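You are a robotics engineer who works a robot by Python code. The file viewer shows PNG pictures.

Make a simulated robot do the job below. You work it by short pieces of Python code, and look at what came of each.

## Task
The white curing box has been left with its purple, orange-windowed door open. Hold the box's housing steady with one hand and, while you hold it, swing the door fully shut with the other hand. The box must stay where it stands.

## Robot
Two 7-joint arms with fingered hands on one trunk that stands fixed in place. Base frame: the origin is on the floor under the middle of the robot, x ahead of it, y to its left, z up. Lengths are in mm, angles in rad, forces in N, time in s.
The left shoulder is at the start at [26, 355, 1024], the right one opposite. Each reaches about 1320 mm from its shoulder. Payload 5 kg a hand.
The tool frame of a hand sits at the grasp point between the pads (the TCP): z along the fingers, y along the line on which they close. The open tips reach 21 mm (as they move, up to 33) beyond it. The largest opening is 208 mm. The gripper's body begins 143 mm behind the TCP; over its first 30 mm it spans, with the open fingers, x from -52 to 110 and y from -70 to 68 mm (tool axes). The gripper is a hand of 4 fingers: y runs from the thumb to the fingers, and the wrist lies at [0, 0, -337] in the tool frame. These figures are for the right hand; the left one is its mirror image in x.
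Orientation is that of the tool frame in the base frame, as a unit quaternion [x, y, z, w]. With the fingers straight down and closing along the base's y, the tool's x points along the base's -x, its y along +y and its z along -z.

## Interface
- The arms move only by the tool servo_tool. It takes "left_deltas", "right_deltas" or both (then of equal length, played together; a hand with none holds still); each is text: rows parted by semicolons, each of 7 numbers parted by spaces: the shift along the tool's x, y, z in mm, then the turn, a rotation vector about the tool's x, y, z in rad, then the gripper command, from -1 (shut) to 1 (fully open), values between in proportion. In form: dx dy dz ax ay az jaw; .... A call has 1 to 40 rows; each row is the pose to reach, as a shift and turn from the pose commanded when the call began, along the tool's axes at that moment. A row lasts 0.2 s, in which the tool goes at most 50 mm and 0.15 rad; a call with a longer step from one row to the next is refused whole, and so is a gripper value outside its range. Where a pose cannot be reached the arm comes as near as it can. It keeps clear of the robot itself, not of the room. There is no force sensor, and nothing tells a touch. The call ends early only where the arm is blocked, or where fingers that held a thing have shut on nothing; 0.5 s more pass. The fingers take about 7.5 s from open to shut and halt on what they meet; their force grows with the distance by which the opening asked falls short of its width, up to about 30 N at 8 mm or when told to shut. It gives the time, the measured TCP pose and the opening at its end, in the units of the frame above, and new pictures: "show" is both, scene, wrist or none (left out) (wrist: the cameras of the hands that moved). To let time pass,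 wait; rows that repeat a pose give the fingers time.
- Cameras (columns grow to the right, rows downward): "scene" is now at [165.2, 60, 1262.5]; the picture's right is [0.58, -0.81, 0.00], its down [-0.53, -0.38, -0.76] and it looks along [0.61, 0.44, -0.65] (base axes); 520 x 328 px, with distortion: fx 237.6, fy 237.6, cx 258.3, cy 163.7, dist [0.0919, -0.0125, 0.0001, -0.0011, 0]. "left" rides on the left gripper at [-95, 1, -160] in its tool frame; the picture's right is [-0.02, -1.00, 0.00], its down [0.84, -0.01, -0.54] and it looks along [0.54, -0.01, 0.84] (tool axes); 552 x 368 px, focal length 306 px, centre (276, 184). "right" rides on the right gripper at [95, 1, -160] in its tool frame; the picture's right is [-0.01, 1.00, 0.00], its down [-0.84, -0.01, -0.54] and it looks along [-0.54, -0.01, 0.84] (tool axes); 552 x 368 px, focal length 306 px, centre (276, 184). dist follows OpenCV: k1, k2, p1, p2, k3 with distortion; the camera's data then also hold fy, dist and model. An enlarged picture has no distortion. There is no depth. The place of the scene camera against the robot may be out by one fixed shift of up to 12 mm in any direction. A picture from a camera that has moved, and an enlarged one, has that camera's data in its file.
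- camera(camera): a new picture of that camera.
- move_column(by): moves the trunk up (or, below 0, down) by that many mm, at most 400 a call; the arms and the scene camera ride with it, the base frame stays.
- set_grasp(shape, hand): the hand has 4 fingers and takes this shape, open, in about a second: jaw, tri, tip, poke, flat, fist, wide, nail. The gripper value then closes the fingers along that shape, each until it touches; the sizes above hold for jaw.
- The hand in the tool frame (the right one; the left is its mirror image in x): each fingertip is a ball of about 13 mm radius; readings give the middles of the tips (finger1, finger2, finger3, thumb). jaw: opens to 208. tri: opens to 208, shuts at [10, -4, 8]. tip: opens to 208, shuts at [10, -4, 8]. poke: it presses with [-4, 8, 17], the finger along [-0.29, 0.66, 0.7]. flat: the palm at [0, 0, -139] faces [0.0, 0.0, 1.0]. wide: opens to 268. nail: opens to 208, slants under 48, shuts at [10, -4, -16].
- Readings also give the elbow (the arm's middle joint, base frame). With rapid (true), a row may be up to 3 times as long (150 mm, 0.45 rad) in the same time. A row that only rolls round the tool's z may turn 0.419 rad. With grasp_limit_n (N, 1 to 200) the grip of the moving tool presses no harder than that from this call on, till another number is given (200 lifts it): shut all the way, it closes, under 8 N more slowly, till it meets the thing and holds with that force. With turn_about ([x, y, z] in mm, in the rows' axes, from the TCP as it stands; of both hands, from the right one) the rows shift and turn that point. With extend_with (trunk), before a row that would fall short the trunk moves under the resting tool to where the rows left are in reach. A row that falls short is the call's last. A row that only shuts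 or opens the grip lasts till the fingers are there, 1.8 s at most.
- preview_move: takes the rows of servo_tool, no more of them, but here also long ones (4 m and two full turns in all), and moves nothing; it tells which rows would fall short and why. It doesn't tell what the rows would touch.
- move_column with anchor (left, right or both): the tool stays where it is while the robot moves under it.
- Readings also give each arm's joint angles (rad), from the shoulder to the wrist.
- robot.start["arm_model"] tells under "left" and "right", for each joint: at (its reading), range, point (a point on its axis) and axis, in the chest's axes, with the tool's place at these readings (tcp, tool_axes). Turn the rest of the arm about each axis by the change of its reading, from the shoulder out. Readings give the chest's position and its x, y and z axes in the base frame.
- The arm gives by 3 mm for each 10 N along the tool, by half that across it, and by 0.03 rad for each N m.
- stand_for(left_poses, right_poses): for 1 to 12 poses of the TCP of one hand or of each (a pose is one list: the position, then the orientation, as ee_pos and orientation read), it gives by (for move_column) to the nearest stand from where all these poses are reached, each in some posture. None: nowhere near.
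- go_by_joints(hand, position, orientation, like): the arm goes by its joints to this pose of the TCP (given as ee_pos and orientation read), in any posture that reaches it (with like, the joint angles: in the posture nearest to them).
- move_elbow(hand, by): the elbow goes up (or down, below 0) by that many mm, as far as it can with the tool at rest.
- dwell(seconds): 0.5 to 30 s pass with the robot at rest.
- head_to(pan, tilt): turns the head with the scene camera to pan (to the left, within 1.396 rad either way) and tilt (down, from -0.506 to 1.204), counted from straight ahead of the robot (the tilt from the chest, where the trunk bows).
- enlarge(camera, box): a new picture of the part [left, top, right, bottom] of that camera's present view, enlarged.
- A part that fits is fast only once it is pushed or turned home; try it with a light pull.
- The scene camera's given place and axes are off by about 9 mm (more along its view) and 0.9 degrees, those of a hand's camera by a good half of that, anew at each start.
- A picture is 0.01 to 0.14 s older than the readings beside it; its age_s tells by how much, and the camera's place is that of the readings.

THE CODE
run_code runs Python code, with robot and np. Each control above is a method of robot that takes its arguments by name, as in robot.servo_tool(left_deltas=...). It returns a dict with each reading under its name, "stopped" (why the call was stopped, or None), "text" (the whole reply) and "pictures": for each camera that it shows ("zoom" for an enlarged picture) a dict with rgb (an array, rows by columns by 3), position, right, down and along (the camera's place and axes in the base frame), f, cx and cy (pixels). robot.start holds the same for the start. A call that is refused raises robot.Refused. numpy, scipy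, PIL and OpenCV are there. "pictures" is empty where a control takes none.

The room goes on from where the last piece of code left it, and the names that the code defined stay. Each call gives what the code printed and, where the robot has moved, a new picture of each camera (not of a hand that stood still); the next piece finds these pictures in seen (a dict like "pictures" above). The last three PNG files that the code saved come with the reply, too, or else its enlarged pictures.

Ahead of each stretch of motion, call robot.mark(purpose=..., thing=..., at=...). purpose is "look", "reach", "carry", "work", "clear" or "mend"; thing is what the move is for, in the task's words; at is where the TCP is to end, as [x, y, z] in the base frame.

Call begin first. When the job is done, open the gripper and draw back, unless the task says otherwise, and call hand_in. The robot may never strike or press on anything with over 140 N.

Request:
begin()

```text
The code runs in /workdir/runs/start0.
t: 0.0
left_ee_pos: [562.8, 538.7, 1071.9]
left_orientation: [-0.158, 0.987, 0.0, 0.0]
left_opening: 207.7
left_shape: jaw
left_fingertips: [[-28.6, 116.9, 7.4], [28.9, 116.8, 7.5], [28.7, -116.9, 7.7], [-28.7, -116.9, 8.6]]
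left_joint angles: [-0.126, 2.382, 0.372, 1.752, 2.382, -1.546, 2.283]
left_elbow: [121.1, 695.5, 1393.1]
right_ee_pos: [675.1, -0.0, 1059.9]
right_orientation: [-0.158, 0.987, -0.001, 0.0]
right_opening: 208.2
right_shape: jaw
right_fingertips: [[29.8, 115.9, 8.7], [-28.6, 115.9, 9.1], [-29.1, -116.2, 9.6], [28.8, -117.1, 7.7]]
right_joint angles: [1.955, 0.15, -1.311, 1.286, 1.845, -1.957, -0.651]
right_elbow: [500.5, -395.1, 1209.9]
trunk travel left (down, up): [-402.0, 219.0]
chest position: [5.9, 0.2, 1025.2]
chest axes: [[0.9997, 0.0, -0.0254], [0.0, 1.0, 0.0], [0.0254, 0.0, 0.9997]]
head pan, tilt: [0.621, 0.714]
at 0 s; pictures: scene, right, left
```

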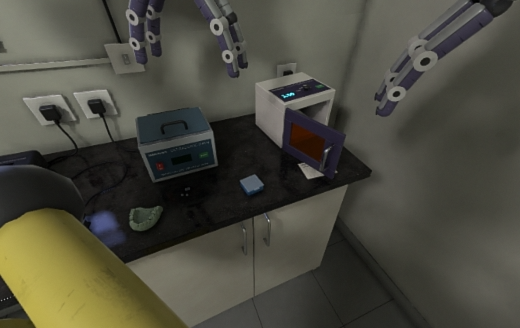

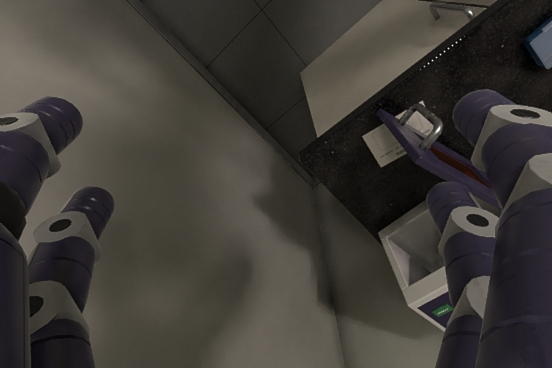

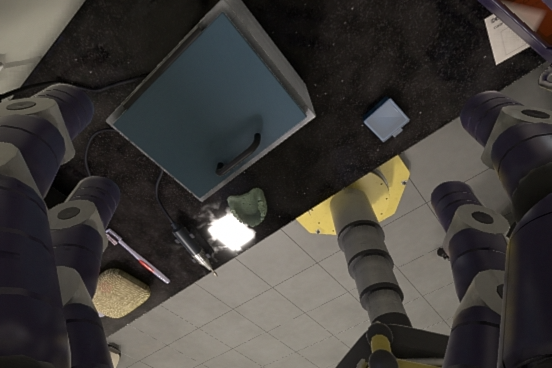

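```python
from PIL import Image
import json
S=robot.start
print(S.keys())
print(S['arm_model'])
for k,p in S['pictures'].items():
    print(k,{a:b for a,b in p.items() if a!='rgb'})
z=robot.enlarge(camera='scene',box=[240,60,380,200])
print(z['text'])
Z1=z['pictures']['zoom']
print({a:b for a,b in Z1.items() if a!='rgb'},Z1['rgb'].shape)
z=robot.enlarge(camera='right',box=[330,70,552,368])
Z2=z['pictures']['zoom']
print({a:b for a,b in Z2.items() if a!='rgb'},Z2['rgb'].shape)
z=robot.enlarge(camera='scene',box=[0,0,520,328])
Z0=z['pictures']['zoom']
print({a:b for a,b in Z0.items() if a!='rgb'},Z0['rgb'].shape)
```

```text
dict_keys(['stopped', 'text', 't', 'left_ee_pos', 'left_orientation', 'left_opening', 'left_shape', 'left_fingertips', 'left_joint angles', 'left_elbow', 'right_ee_pos', 'right_orientation', 'right_opening', 'right_shape', 'right_fingertips', 'right_joint angles', 'right_elbow', 'trunk travel left (down, up)', 'chest position', 'chest axes', 'head pan, tilt', 'pictures', 'arm_model'])
{'left': {'at': [-0.12566, 2.38307, 0.37245, 1.75266, 2.38237, -1.54636, 2.28341], 'range': [[-1.15192, 2.96706], [-0.40143, 2.56563], [-2.56563, 2.56563], [0.03491, 2.51327], [-2.86234, 2.86234], [-2.00713, 2.00713], [-3.00197, 3.00197]], 'point': [[20.0, 268.6, 0.0], [20.0, 355.3, 0.0], [34.0, 460.5, 110.1], [101.9, 696.0, 371.9], [250.7, 661.6, 398.9], [546.0, 538.7, 398.7], [547.4, 538.7, 343.7]], 'axis': [[0.0, -1.0, 0.0], [0.9921, 0.0, -0.1254], [-0.091, -0.6878, -0.7201], [0.2807, 0.6761, -0.6813], [-0.9233, 0.3841, 0.0009], [-0.3841, -0.9232, -0.0097], [-0.0255, 0.0, 0.9997]], 'slides': [False, False, False, False, False, False, False], 'tcp': [554.6, 538.7, 61.6], 'tool_axes': [[-0.9495, -0.3129, -0.0242], [-0.3128, 0.9498, -0.008], [0.0255, 0.0, -0.9997]]}, 'right':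 {'at': [1.95494, 0.15097, -1.31092, 1.28701, 1.84516, -1.95704, -0.65118], 'range': [[-1.15192, 2.96706], [-0.40143, 2.56563], [-2.56563, 2.56563], [0.03491, 2.51327], [-2.86234, 2.86234], [-2.00713, 2.00713], [-3.00197, 3.00197]], 'point': [[20.0, -268.6, 0.0], [20.0, -355.3, 0.0], [160.2, -378.3, 56.6], [488.6, -396.4, 199.7], [565.1, -280.0, 267.7], [659.0, -0.1, 390.8], [660.4, -0.1, 335.8]], 'axis': [[0.0, -1.0, 0.0], [0.3747, 0.0, -0.9271], [0.9166, -0.1504, 0.3704], [-0.3979, -0.254, 0.8815], [0.2936, 0.8751, 0.3847], [0.9445, -0.3276, 0.0246], [0.0261, 0.0003, -0.9997]], 'slides': [False, False, False, False, False, False, False], 'tcp': [667.8, 0.0, 53.7], 'tool_axes': [[-0.9497, -0.3121, -0.0249], [-0.312, 0.9501, -0.0079], [0.0261, 0.0003, -0.9997]]}}
scene {'position': array([ 165.2,   60. , 1262.5]), 'right': array([ 0.5821, -0.8131,  0.    ]), 'down': array([-0.532 , -0.3809, -0.7562]), 'along': array([ 0.6149,  0.4402, -0.6543]), 'f': 237.6, 'cx': 258.3, 'cy': 163.7, 'fy': 237.6, 'dist': array([ 0.0919, -0.0125,  0.0001, -0.0011,  0.    ]), 'model': 'radial', 'age_s': 0.042}
right {'position': array([ 586. ,  -28.9, 1221.4]), 'right': array([-2.991e-01,  9.542e-01, -7.000e-04]), 'down': array([0.8038, 0.2524, 0.5388]), 'along': array([ 0.5143,  0.1606, -0.8425]), 'f': 305.6, 'cx': 276.0, 'cy': 184.0, 'age_s': 0.042}
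left {'position': array([ 652.1,  570.6, 1232.4]), 'right': array([ 3.255e-01, -9.455e-01,  8.000e-04]), 'down': array([-0.7964, -0.2737,  0.5392]), 'along': array([-0.5096, -0.1762, -0.8422]), 'f': 305.6, 'cx': 276.0, 'cy': 184.0, 'age_s': 0.028}
2.37 times; it has an f, cx and cy of its own
{'position': array([ 165.2,   60. , 1262.5]), 'right': array([ 0.5821, -0.8131,  0.    ]), 'down': array([-0.532 , -0.3809, -0.7562]), 'along': array([ 0.6149,  0.4402, -0.6543]), 'f': 563.2, 'cx': 140.5, 'cy': 241.5, 'age_s': 0.042} (327, 520, 3)
{'position': array([ 586. ,  -28.9, 1221.4]), 'right': array([-2.991e-01,  9.542e-01, -7.000e-04]), 'down': array([0.8038, 0.2524, 0.5388]), 'along': array([ 0.5143,  0.1606, -0.8425]), 'f': 377.4, 'cx': 211.2, 'cy': 140.8, 'age_s': 0.042} (368, 552, 3)
{'position': array([ 165.2,   60. , 1262.5]), 'right': array([ 0.5821, -0.8131,  0.    ]), 'down': array([-0.532 , -0.3809, -0.7562]), 'along': array([ 0.6149,  0.4402, -0.6543]), 'f': 246.3, 'cx': 258.0, 'cy': 163.4, 'age_s': 0.042} (327, 520, 3)
at 0 s; pictures: 002_zoom.png, 003_zoom.png, 004_zoom.png
```

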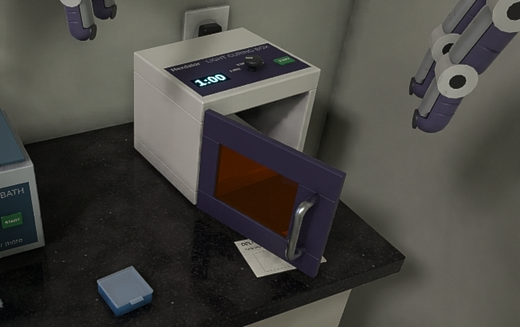

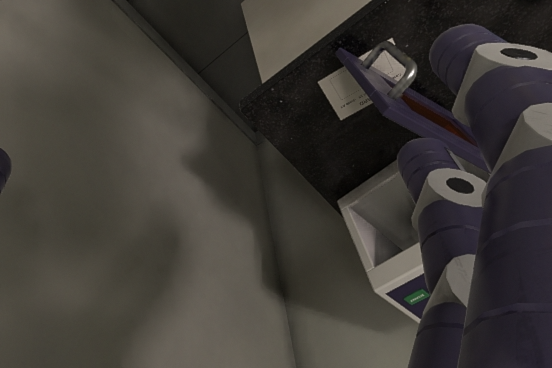

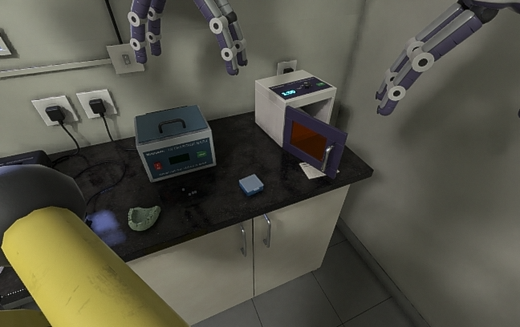

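```python
import cv2
def show(p,name,s=2,gain=1.0,grid=50):
    im=np.clip(255*(p['rgb']/255.)**(1/gain),0,255).astype(np.uint8)
    im=cv2.resize(im,None,fx=s,fy=s,interpolation=cv2.INTER_CUBIC)
    Image.fromarray(im).save(name)
ZA=robot.enlarge(camera='scene',box=[250,68,350,185])['pictures']['zoom']
ZB=robot.enlarge(camera='right',box=[285,90,505,230])['pictures']['zoom']
ZC=robot.enlarge(camera='right',box=[345,190,505,340])['pictures']['zoom']
show(ZA,'a.png',2.5,1.4);show(ZB,'b.png',2.5,1.6);show(ZC,'c.png',2.5,1.6)
for Z in (ZA,ZB,ZC): print({a:b for a,b in Z.items() if a in('f','cx','cy')},Z['rgb'].shape)
```

```text
{'f': 672.5, 'cx': 143.5, 'cy': 267.0} (327, 520, 3)
{'f': 766.8, 'cx': -22.6, 'cy': 244.2} (368, 552, 3)
{'f': 749.7, 'cx': -89.5, 'cy': -14.7} (368, 552, 3)
at 0 s; pictures: a.png, b.png, c.png
```

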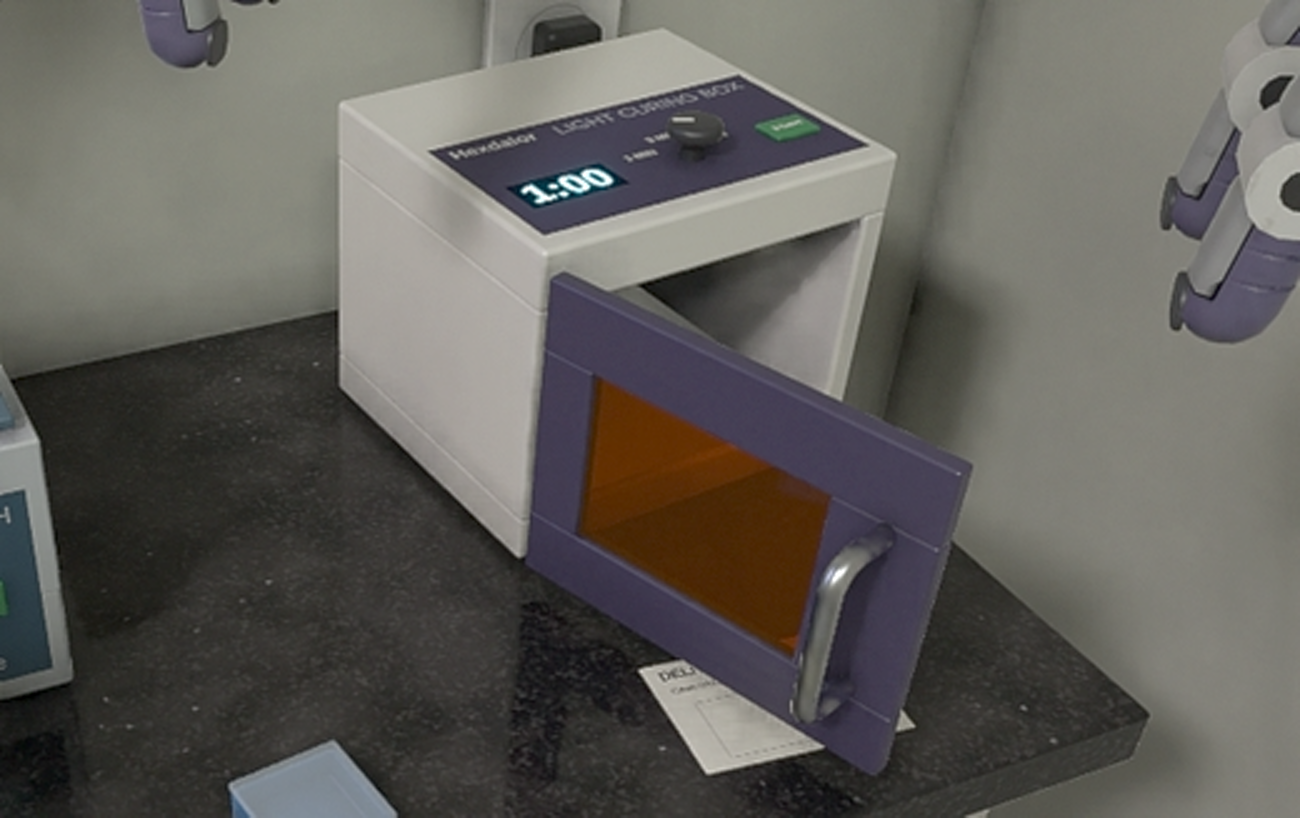

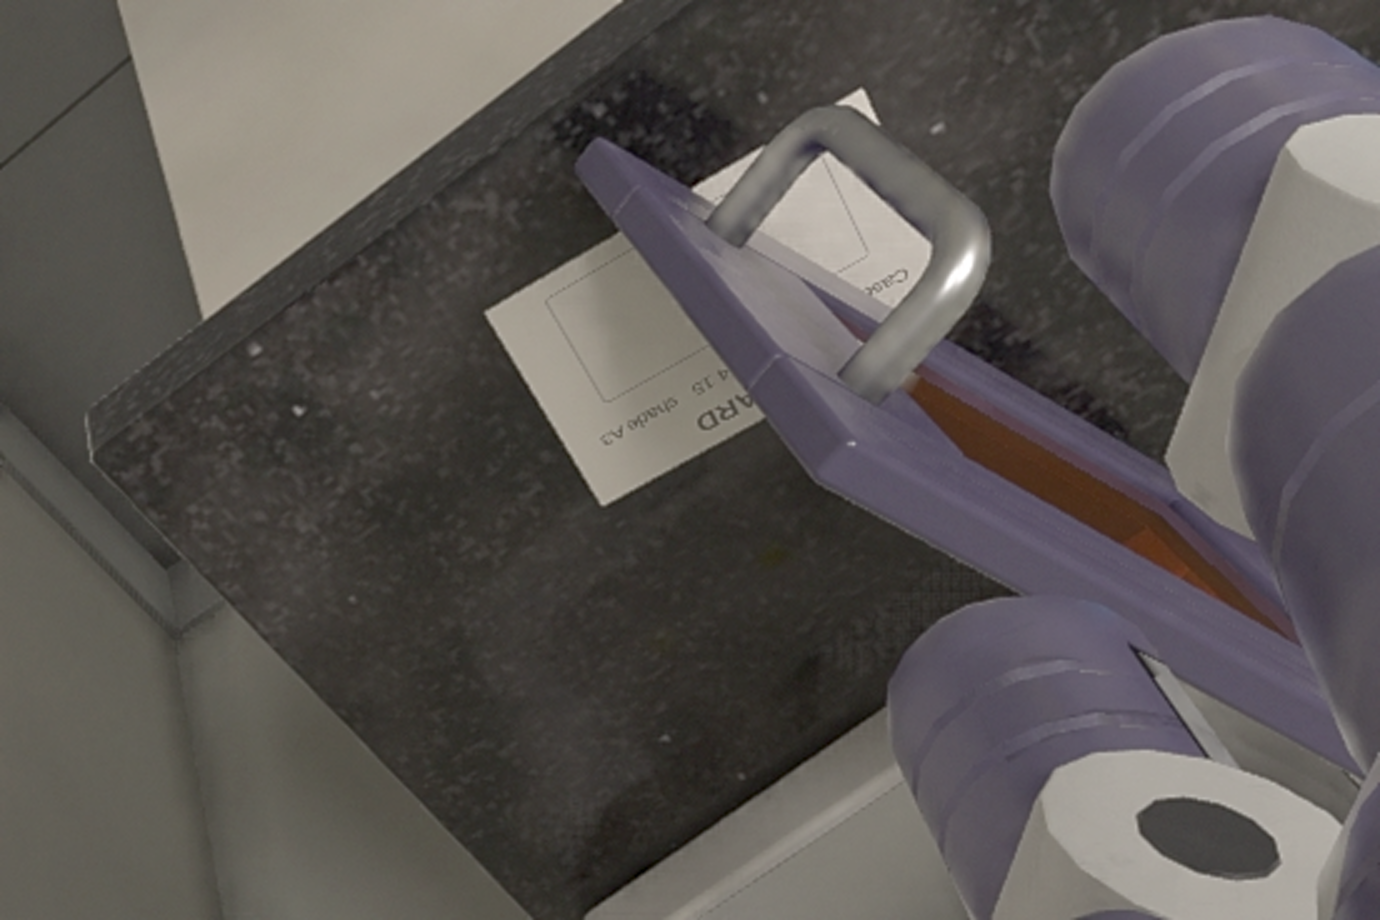

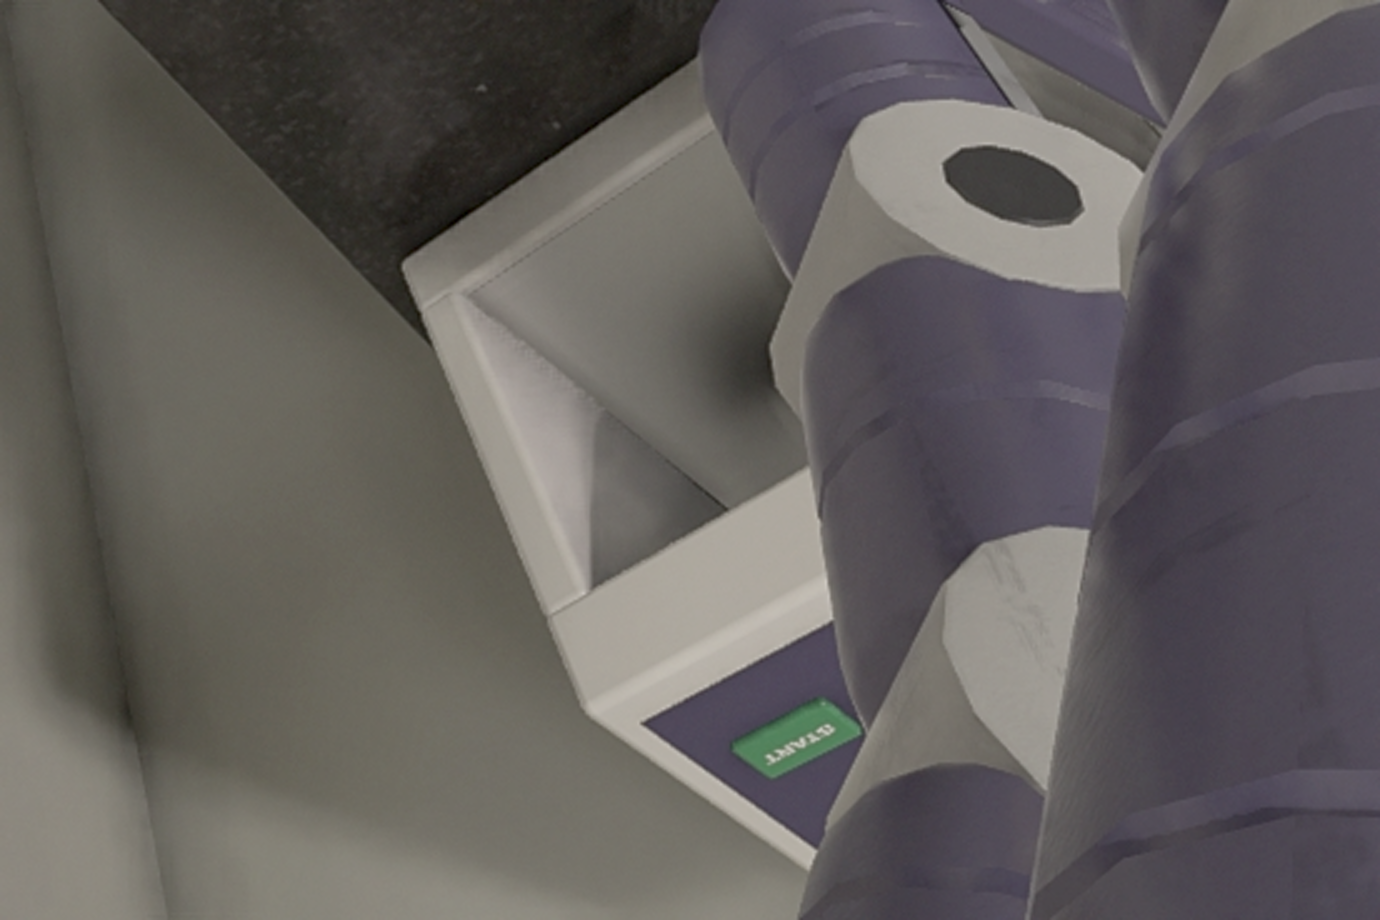

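```python
def ray(p,u,v,s=1):
    u=(u+.5)/s-.5; v=(v+.5)/s-.5
    if 'dist' in p:
        K=np.array([[p['f'],0,p['cx']],[0,p['fy'],p['cy']],[0,0,1]])
        x,y=cv2.undistortPoints(np.array([[[u,v]]],float),K,p['dist'])[0,0]
    else: x,y=(u-p['cx'])/p['f'],(v-p['cy'])/p['f']
    d=p['right']*x+p['down']*y+p['along']
    return p['position'],d/np.linalg.norm(d)
def tri(*rs):
    A=np.zeros((3,3));b=np.zeros(3)
    for o,d in rs:
        M=np.eye(3)-np.outer(d,d);A+=M;b+=M@o
    X=np.linalg.solve(A,b)
    return X.round(1),[round(float(np.linalg.norm(np.cross(X-o,d))),1) for o,d in rs]
def onz(r,z):
    o,d=r;return (o+d*(z-o[2])/d[2]).round(1)
def proj(p,X):
    d=np.array(X)-p['position'];x,y,z=d@p['right'],d@p['down'],d@p['along']
    x/=z;y/=z
    if 'dist' in p:
        r=x*x+y*y;k=1+p['dist'][0]*r+p['dist'][1]*r*r;x*=k;y*=k
    return np.array([x*p['f']+p['cx'],y*p['f']+p['cy']])
a=lambda u,v:ray(ZA,u,v,2.5);b=lambda u,v:ray(ZB,u,v,2.5);c=lambda u,v:ray(ZC,u,v,2.5)
print('counter corner',tri(a(1149,714),b(92,460)))
print('counter corner low',tri(a(1137,756),b(87,415)))
print('card',tri(a(707,774),b(863,88)),tri(a(914,726),b(485,312)))
print('door top outer',tri(a(965,472),b(852,444)))
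print('door bot outer',tri(a(876,774),b(599,138)))
print('box TFR',tri(a(895,154),c(587,710)))
print('panel FR',tri(a(869,145),c(640,722)))
print('start',tri(a(787,126),c(797,740)))
ZD=robot.enlarge(camera='left',box=[340,0,552,160])['pictures']['zoom']
show(ZD,'a.png',2.5,1.4)
```

```text
counter corner (array([811.1,  89.4, 760.5]), [6.7, 6.7])
counter corner low (array([808.3,  87.8, 738.7]), [6.0, 6.0])
card (array([657.2, 229.7, 766.5]), [5.6, 5.6]) (array([738.3, 170.3, 764.4]), [6.3, 6.3])
door top outer (array([687.6, 170.6, 926.6]), [3.3, 3.3])
door bot outer (array([684.4, 169. , 779.8]), [5.6, 5.6])
box TFR (array([919.6, 291.3, 927.8]), [3.8, 3.8])
panel FR (array([917. , 303.6, 930.1]), [3.6, 3.6])
start (array([908.5, 341.8, 932.9]), [3.5, 3.5])
at 0 s; pictures: a.png
```

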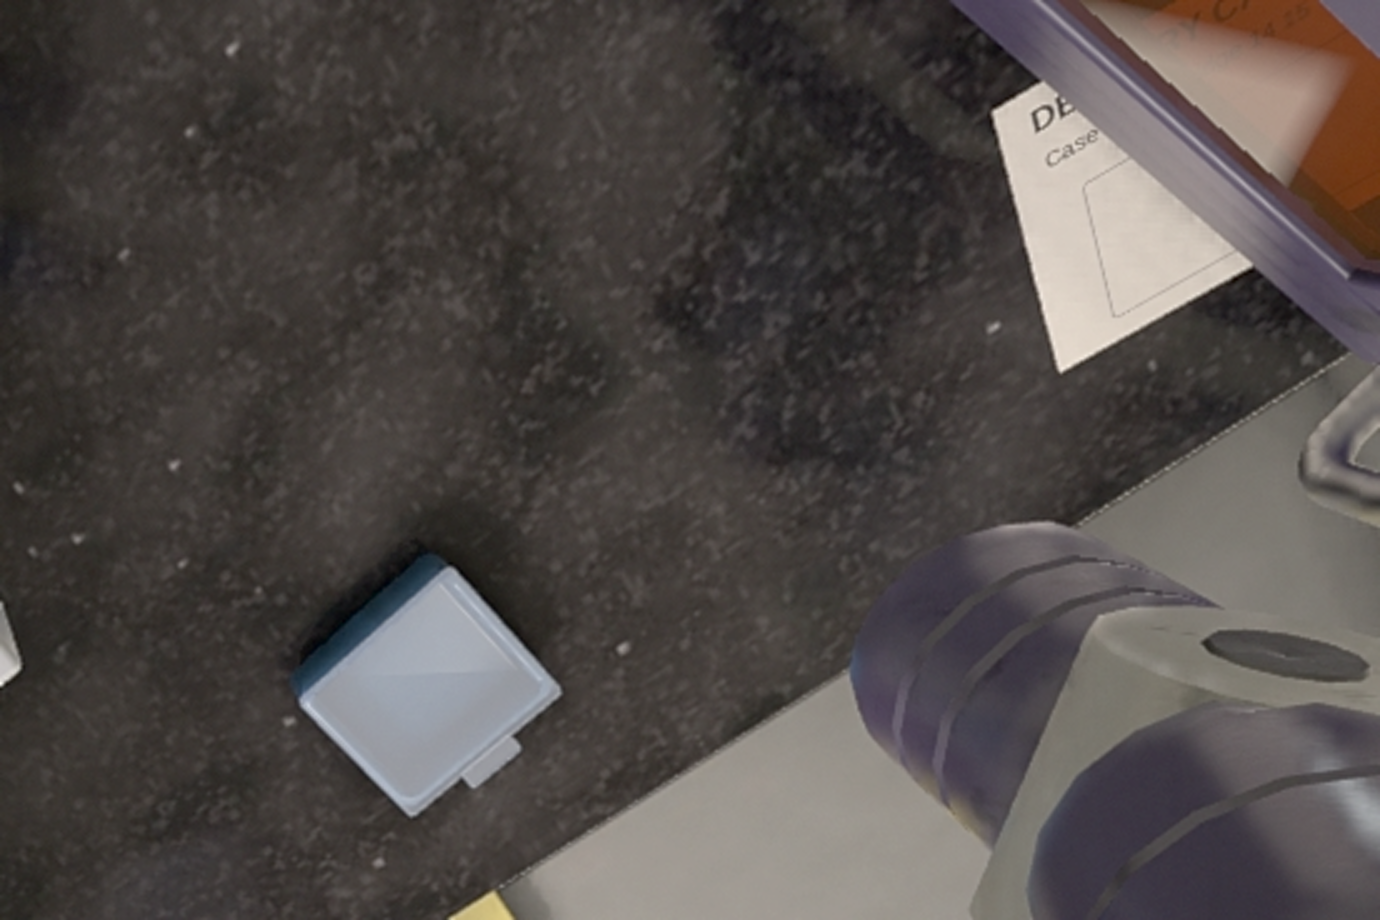

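```python
d=lambda u,v:ray(ZD,u,v,2.5)
print(tri(b(863,88),d(1061,373)),tri(b(937,128),d(993,327)),tri(a(707,774),d(1061,373)))
ZE=robot.enlarge(camera='scene',box=[120,95,280,205])['pictures']['zoom']
ZF=robot.enlarge(camera='left',box=[90,0,420,220])['pictures']['zoom']
ZG=robot.enlarge(camera='scene',box=[110,0,270,90])['pictures']['zoom']
show(ZE,'a.png',2.5,1.4);show(ZF,'b.png',2.5,1.4);show(ZG,'c.png',2.5,1.4)
```

```text
(array([663. , 230. , 754.2]), [5.5, 5.5]) (array([666.5, 253.6, 753.4]), [5.5, 5.5]) (array([667.1, 236.2, 762.2]), [1.5, 1.5])
at 0 s; pictures: a.png, b.png, c.png
```

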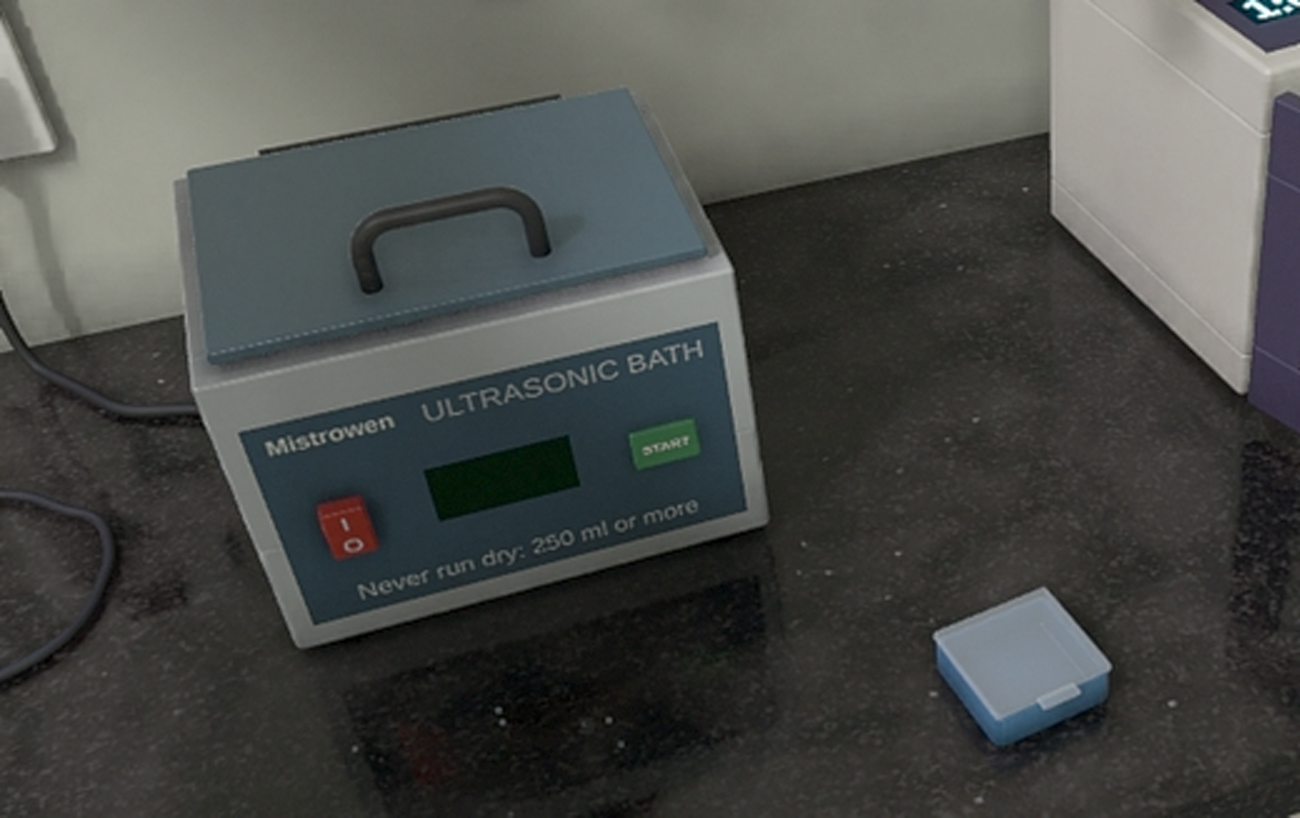

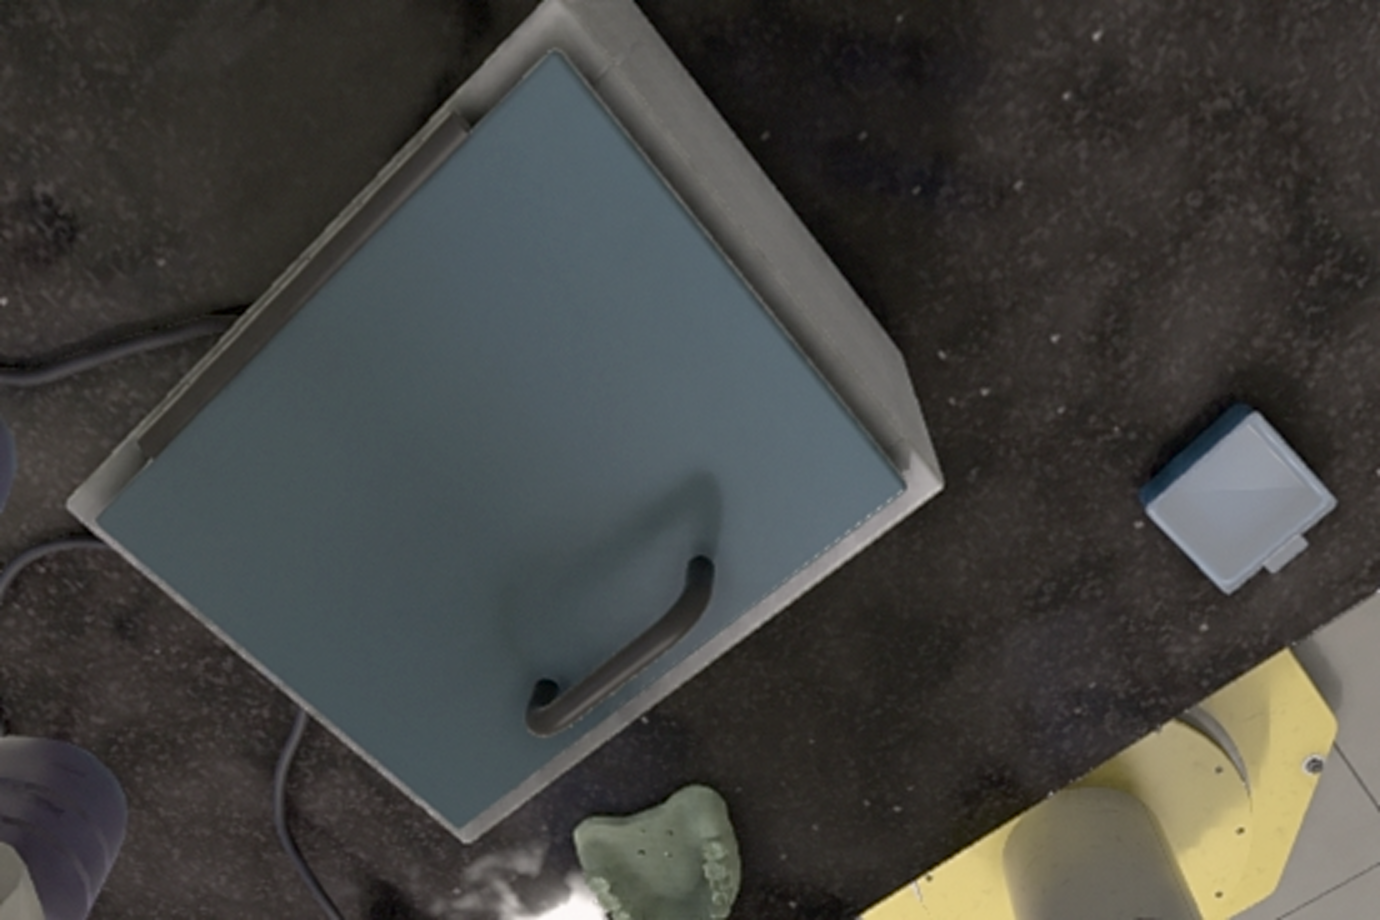

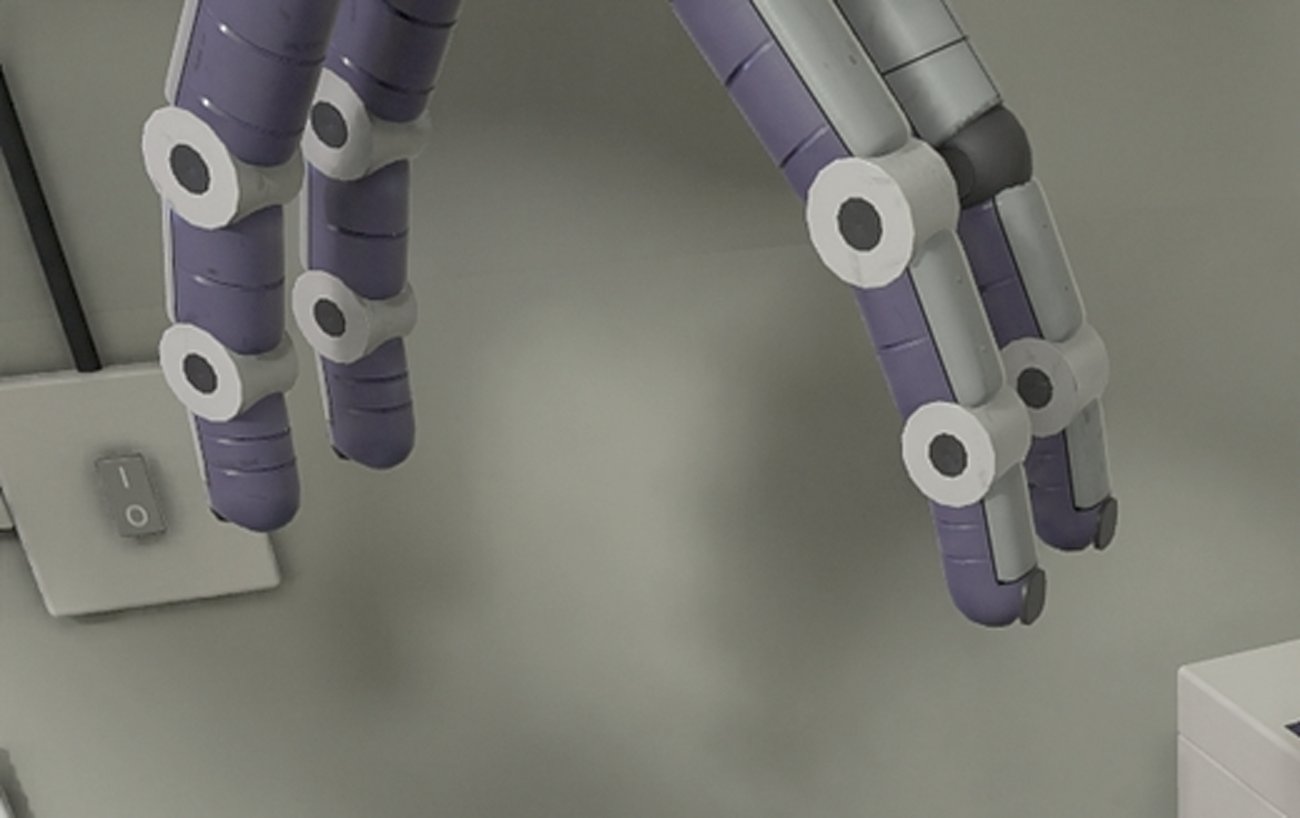

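```python
from scipy.spatial.transform import Rotation as Rot
from scipy.optimize import least_squares
def tips(r,h):
    R=Rot.from_quat(r[h+'_orientation']).as_matrix()
    return np.array(r[h+'_ee_pos'])+np.array(r[h+'_fingertips'])@R.T
TL=tips(S,'left');TR=tips(S,'right')
for t in TL: print(t.round(),((proj(ZG,t)+.5)*2.5).round())
for t in TR: print(t.round(),((proj(ZA,t)+.5)*2.5).round())
def corr(p,x):
    M=np.array([p['right'],p['down'],p['along']]).T
    q=dict(p);q['position']=p['position']+M@x[:3]
    M2=M@Rot.from_rotvec(x[3:6]/1000).as_matrix()
    q['right'],q['down'],q['along']=M2.T
    return q
# obs: name, cam idx, picture, u,v,scale
obs=[]
def O(n,ci,p,u,v,s=2.5,sig=1.0): obs.append((n,ci,p,(u+.5)/s-.5,(v+.5)/s-.5,sig))
for n,uv in dict(cc=(1149,714),ccl=(1137,756),card1=(707,774),card2=(914,726),card3=(639,669),speck=(662,748),dto=(965,470),dbo=(876,775),TFR=(896,153),pFR=(869,145),start=(787,126),TFL=(547,252),TBL=(339,102),TBR=(662,27),BFL=(521,561),BBL=(339,385),dho=(553,278),dhb=(526,563)).items(): O(n,0,ZA,*uv)
for n,uv in dict(cc=(92,460),ccl=(87,415),card1=(863,88),card2=(485,312),speck=(937,128),dto=(854,444),dbo=(599,136),dti=(818,483),dbi=(574,168)).items(): O(n,1,ZB,*uv)
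for n,uv in dict(TFR=(585,711),pFR=(640,722),start=(797,740),BFR=(400,263)).items(): O(n,1,ZC,*uv)
for n,uv in dict(card1=(1061,373),card3=(992,109),speck=(993,327),b1=(451,565),b2=(562,690),b3=(412,817),b4=(299,700),s2=(623,648),s3=(289,721),s4=(378,862)).items(): O(n,2,ZD,*uv)
for n,uv in dict(b1=(1044,587),b2=(1112,667),b3=(999,719),b4=(932,636),s2=(1172,703),s3=(933,694),s4=(979,800),l1=(627,89),l2=(705,250),l3=(208,358),l4=(188,171)).items(): O(n,0,ZE,*uv)
for n,uv in dict(l1=(555,50),l2=(905,488),l3=(461,828),l4=(97,521)).items(): O(n,2,ZF,*uv)
```

```text
[ 553.  659. 1064.] [376. 440.]
[ 499.  641. 1064.] [260. 498.]
[ 572.  419. 1064.] [999. 586.]
[ 627.  437. 1063.] [1073.  520.]
[ 611.  101. 1051.] [1244.  307.]
[ 666.  119. 1051.] [1226.  211.]
[ 739. -101. 1051.] [2220.  335.]
[ 684. -120. 1052.] [2360.  452.]
at 0 s; pictures: none, as the robot has not moved
```

```python
fixed={}
for i,uv in enumerate([(375,430),(258,490),(991,583),(1071,512)]): fixed['tl%d'%i]=TL[i];O('tl%d'%i,0,ZG,*uv,sig=1.5)
for i,uv in enumerate([(1228,298),(1210,203)]): fixed['tr%d'%i]=TR[i];O('tr%d'%i,0,ZA,*uv,sig=2)
def model(m):
    x,y,yaw,W,D,zt,zb,zc=m[:8]
    u=np.array([np.cos(yaw),np.sin(yaw),0]);v=np.array([-u[1],u[0],0]);o=np.array([x,y,0]);Z=np.array([0,0,1.])
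    return dict(TFL=o+zt*Z,TFR=o+W*u+zt*Z,TBL=o+D*v+zt*Z,TBR=o+W*u+D*v+zt*Z,BFL=o+zb*Z,BFR=o+W*u+zb*Z,BBL=o+D*v+zb*Z)
oncounter=['cc','card1','card2','card3','speck','s2','s3','s4']
def bundle():
    m0=np.array([760,410,-.65,210,170,925,765,760.])
    free=sorted({o[0] for o in obs}-set(model(m0))-set(fixed))
    free=[n for n in free if sum(o[0]==n for o in obs)>1]
    X0=[tri(*[ray(o[2],o[3],o[4]) for o in obs if o[0]==n])[0] for n in free]
    def unpack(x):
        P=dict(fixed);P.update(model(x[18:26]));P.update({n:x[26+3*i:29+3*i] for i,n in enumerate(free)});return P
    def res(x):
        P=unpack(x);r=[]
        for n,ci,p,u,v,sg in obs:
            if n in P: r+=list((proj(corr(p,x[6*ci:6*ci+6]),P[n])-[u+.5,v+.5])/sg)
        r+=list(x[:6]/[7,7,9,9,9,9])+list(x[6:12]/[3,3,4,5,5,5])+list(x[12:18]/[3,3,4,5,5,5])
        r+=[(P[n][2]-x[25])/.5 for n in oncounter]
        return np.array(r)
    s=least_squares(res,np.r_[np.zeros(18),m0,np.ravel(X0)])
    cov=np.linalg.inv(s.jac.T@s.jac)
    print('cost',s.cost,'max',abs(s.fun).max());print(s.x[:18].reshape(3,6).round(1));print(s.x[18:26].round(3),np.sqrt(np.diag(cov))[18:26].round(3))
    return s.x,unpack(s.x)
X,P=bundle()
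for n in P: print(n,P[n].round(1))
```

```text
cost 9.95451104218413 max 1.412409206745745
[[-2.1 -0.4 -6.8 -6.9  5.5  0.7]
 [ 1.   2.   5.6 -5.1  0.5  4.2]
 [-1.1  2.2  2.1 -2.3  0.1  0.8]]
[ 7.39853e+02  3.70599e+02 -4.36000e-01  1.99193e+02  1.81253e+02
  9.28722e+02  7.64660e+02  7.57861e+02] [3.976 2.514 0.006 1.521 1.986 2.708 4.078 2.77 ]
tl0 [ 553.5  658.7 1064.5]
tl1 [ 498.9  640.6 1064.4]
tl2 [ 572.   418.7 1064.2]
tl3 [ 626.6  436.6 1063.3]
tr0 [ 610.6  100.8 1051. ]
tr1 [ 666.1  119.  1050.6]
TFL [739.9 370.6 928.7]
TFR [920.4 286.5 928.7]
TBL [816.3 534.9 928.7]
TBR [996.9 450.9 928.7]
BFL [739.9 370.6 764.7]
BFR [920.4 286.5 764.7]
BBL [816.3 534.9 764.7]
b1 [572.5 362.2 777.1]
b2 [552.2 315.7 776.7]
b3 [505.8 335.1 776.6]
b4 [526.2 381.9 776. ]
card1 [663.8 231.2 758. ]
card2 [744.6 169.8 757.9]
card3 [707.6 287.8 757.9]
cc [815.5  87.1 757.7]
ccl [814.8  86.4 732.6]
dbo [690.  168.9 773.1]
dto [691.8 169.6 925.4]
l1 [614.1 611.5 900.4]
l2 [543.6 497.5 899.4]
l3 [393.5 588.8 900. ]
l4 [463.8 703.3 900.9]
pFR [918.7 300.2 930.1]
s2 [564.5 295.9 757.9]
s3 [514.8 374.  757.9]
s4 [483.5 327.6 757.8]
speck [667.3 254.5 757.8]
start [911.1 338.9 932.3]
at 0 s; pictures: none, as the robot has not moved
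```

```python
CI={'scene':0,'right':1,'left':2}
def C(p,n): return corr(p,X[6*CI[n]:6*CI[n]+6])
def cray(p,n,u,v,s=2.5): return ray(C(p,n),u+.5*s,v+.5*s,s)
a=lambda u,v:cray(ZA,'scene',u,v);b=lambda u,v:cray(ZB,'right',u,v);c=lambda u,v:cray(ZC,'right',u,v)
yaw=X[20];U=np.array([np.cos(yaw),np.sin(yaw),0]);V=np.array([-U[1],U[0],0]);Zv=np.array([0,0,1.]);O0=np.array([X[18],X[19],0])
RB=np.array([U,V,Zv]).T
tb=lambda p:((np.array(p)-O0)@RB).round(1)
fb=lambda q:O0+RB@np.array(q,float)
print('dto',tb(P['dto']),'dbo',tb(P['dbo']))
print('dti',tb(onz(b(818,483),925)),'dho',tb(onz(a(553,278),925)),'dhi',tb(onz(a(566,271),925)),'dhb',tb(onz(a(526,563),773)))
print('inner top edge',tb(onz(b(1020,594),925)),tb(onz(b(1345,772),925)))
print('handle top root',tri(a(882,540),b(862,385)),tb(tri(a(882,540),b(862,385))[0]))
print('handle bot root',tb(tri(a(838,695),b(727,230))[0]))
print('handle top bend',tb(tri(a(838,570),b(962,240))[0]),'bot bend',tb(tri(a(805,708),b(825,125))[0]))
print('knob',tb(onz(a(697,125),948)),tb(onz(a(697,150),930)),'start',tb(P['start']))
print('panel',[tb(onz(a(*uv),930)) for uv in [(428,151),(543,235),(869,145),(738,74)]])
print('back wall',[ (onz(a(*uv),758),tb(onz(a(*uv),758))) for uv in [(15,378),(335,311)]], onz(cray(ZE,'scene',5,350),758))
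print('cc',tb(P['cc']),'side edge',tb(onz(c(100,0),758)),tb(onz(c(430,345),758)))
sc=S['pictures']['scene'];rc=S['pictures']['right']
print('right wall floor',[ (onz(cray(sc,'scene',*uv,1),0)) for uv in [(345,237),(420,325)]],[ (onz(cray(rc,'right',*uv,1),0)) for uv in [(140,0),(300,170),(316,181)]])
for n in ['l1','l2','l3','b1','b2']: print(n,tb(P[n]))
print('shoulders',tb([26,355,1024]),tb([26,-355,1024]),'hands',tb(S['left_ee_pos']),tb(S['right_ee_pos']))
ZH=robot.enlarge(camera='scene',box=[230,0,520,180])['pictures']['zoom']
show(ZH,'a.png',2.5,1.4);show(sc,'b.png',2.5,1.5);show(rc,'c.png',2.5,1.5)
```

```text
dto [  41.3 -202.5  925.4] dbo [  39.9 -203.9  773.1]
dti [  49.9 -200.1  925. ] dho [ -6.2 -14.3 925. ] dhi [  2.1 -11.9 925. ] dhb [ -6.1 -12.6 773. ]
inner top edge [  38.5 -153.3  925. ] [ 18.2 -70.3 925. ]
handle top root (array([694.9, 192.5, 882.3]), [0.6, 0.6]) [  34.4 -180.4  882.3]
handle bot root [  33.4 -179.2  802.1]
handle top bend [   4.8 -190.5  883.5] bot bend [   4.9 -189.5  814.6]
knob [107.   37.6 948. ] [117.6  47.2 930. ] start [168.6  43.6 932.3]
panel [array([  7., 108., 930.]), array([  6.1,  11.8, 930. ]), array([191.9,  11.7, 930. ]), array([192.6, 108.8, 930. ])]
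back wall [(array([724.6, 697.2, 758. ]), array([-151.7,  289.7,  758. ])), (array([892.8, 593.7, 758. ]), array([ 44.5, 266.8, 758. ]))] [431.  878.7 758. ]
cc [ 188.2 -225.1  757.7] side edge [ 197.1 -142.9  758. ] [217.5  43.5 758. ]
right wall floor [array([1101.4,   90.7,    0. ]), array([ 875.6, -314.3,    0. ])] [array([ 765.2, -454.3,    0. ]), array([1237.5,  294.9,    0. ]), array([1271.9,  387.4,    0. ])]
l1 [-215.7  165.3  900.4]
l2 [-231.5   32.2  899.4]
l3 [-406.1   51.6  900. ]
b1 [-148.1  -78.2  777.1]
b2 [-147.  -128.9  776.7]
shoulders [-640.6 -315.4 1024. ] [-340.9 -959.1 1024. ] hands [-231.5   77.7 1071.9] [  97.7 -363.3 1059.9]
at 0 s; pictures: a.png, b.png, c.png
```

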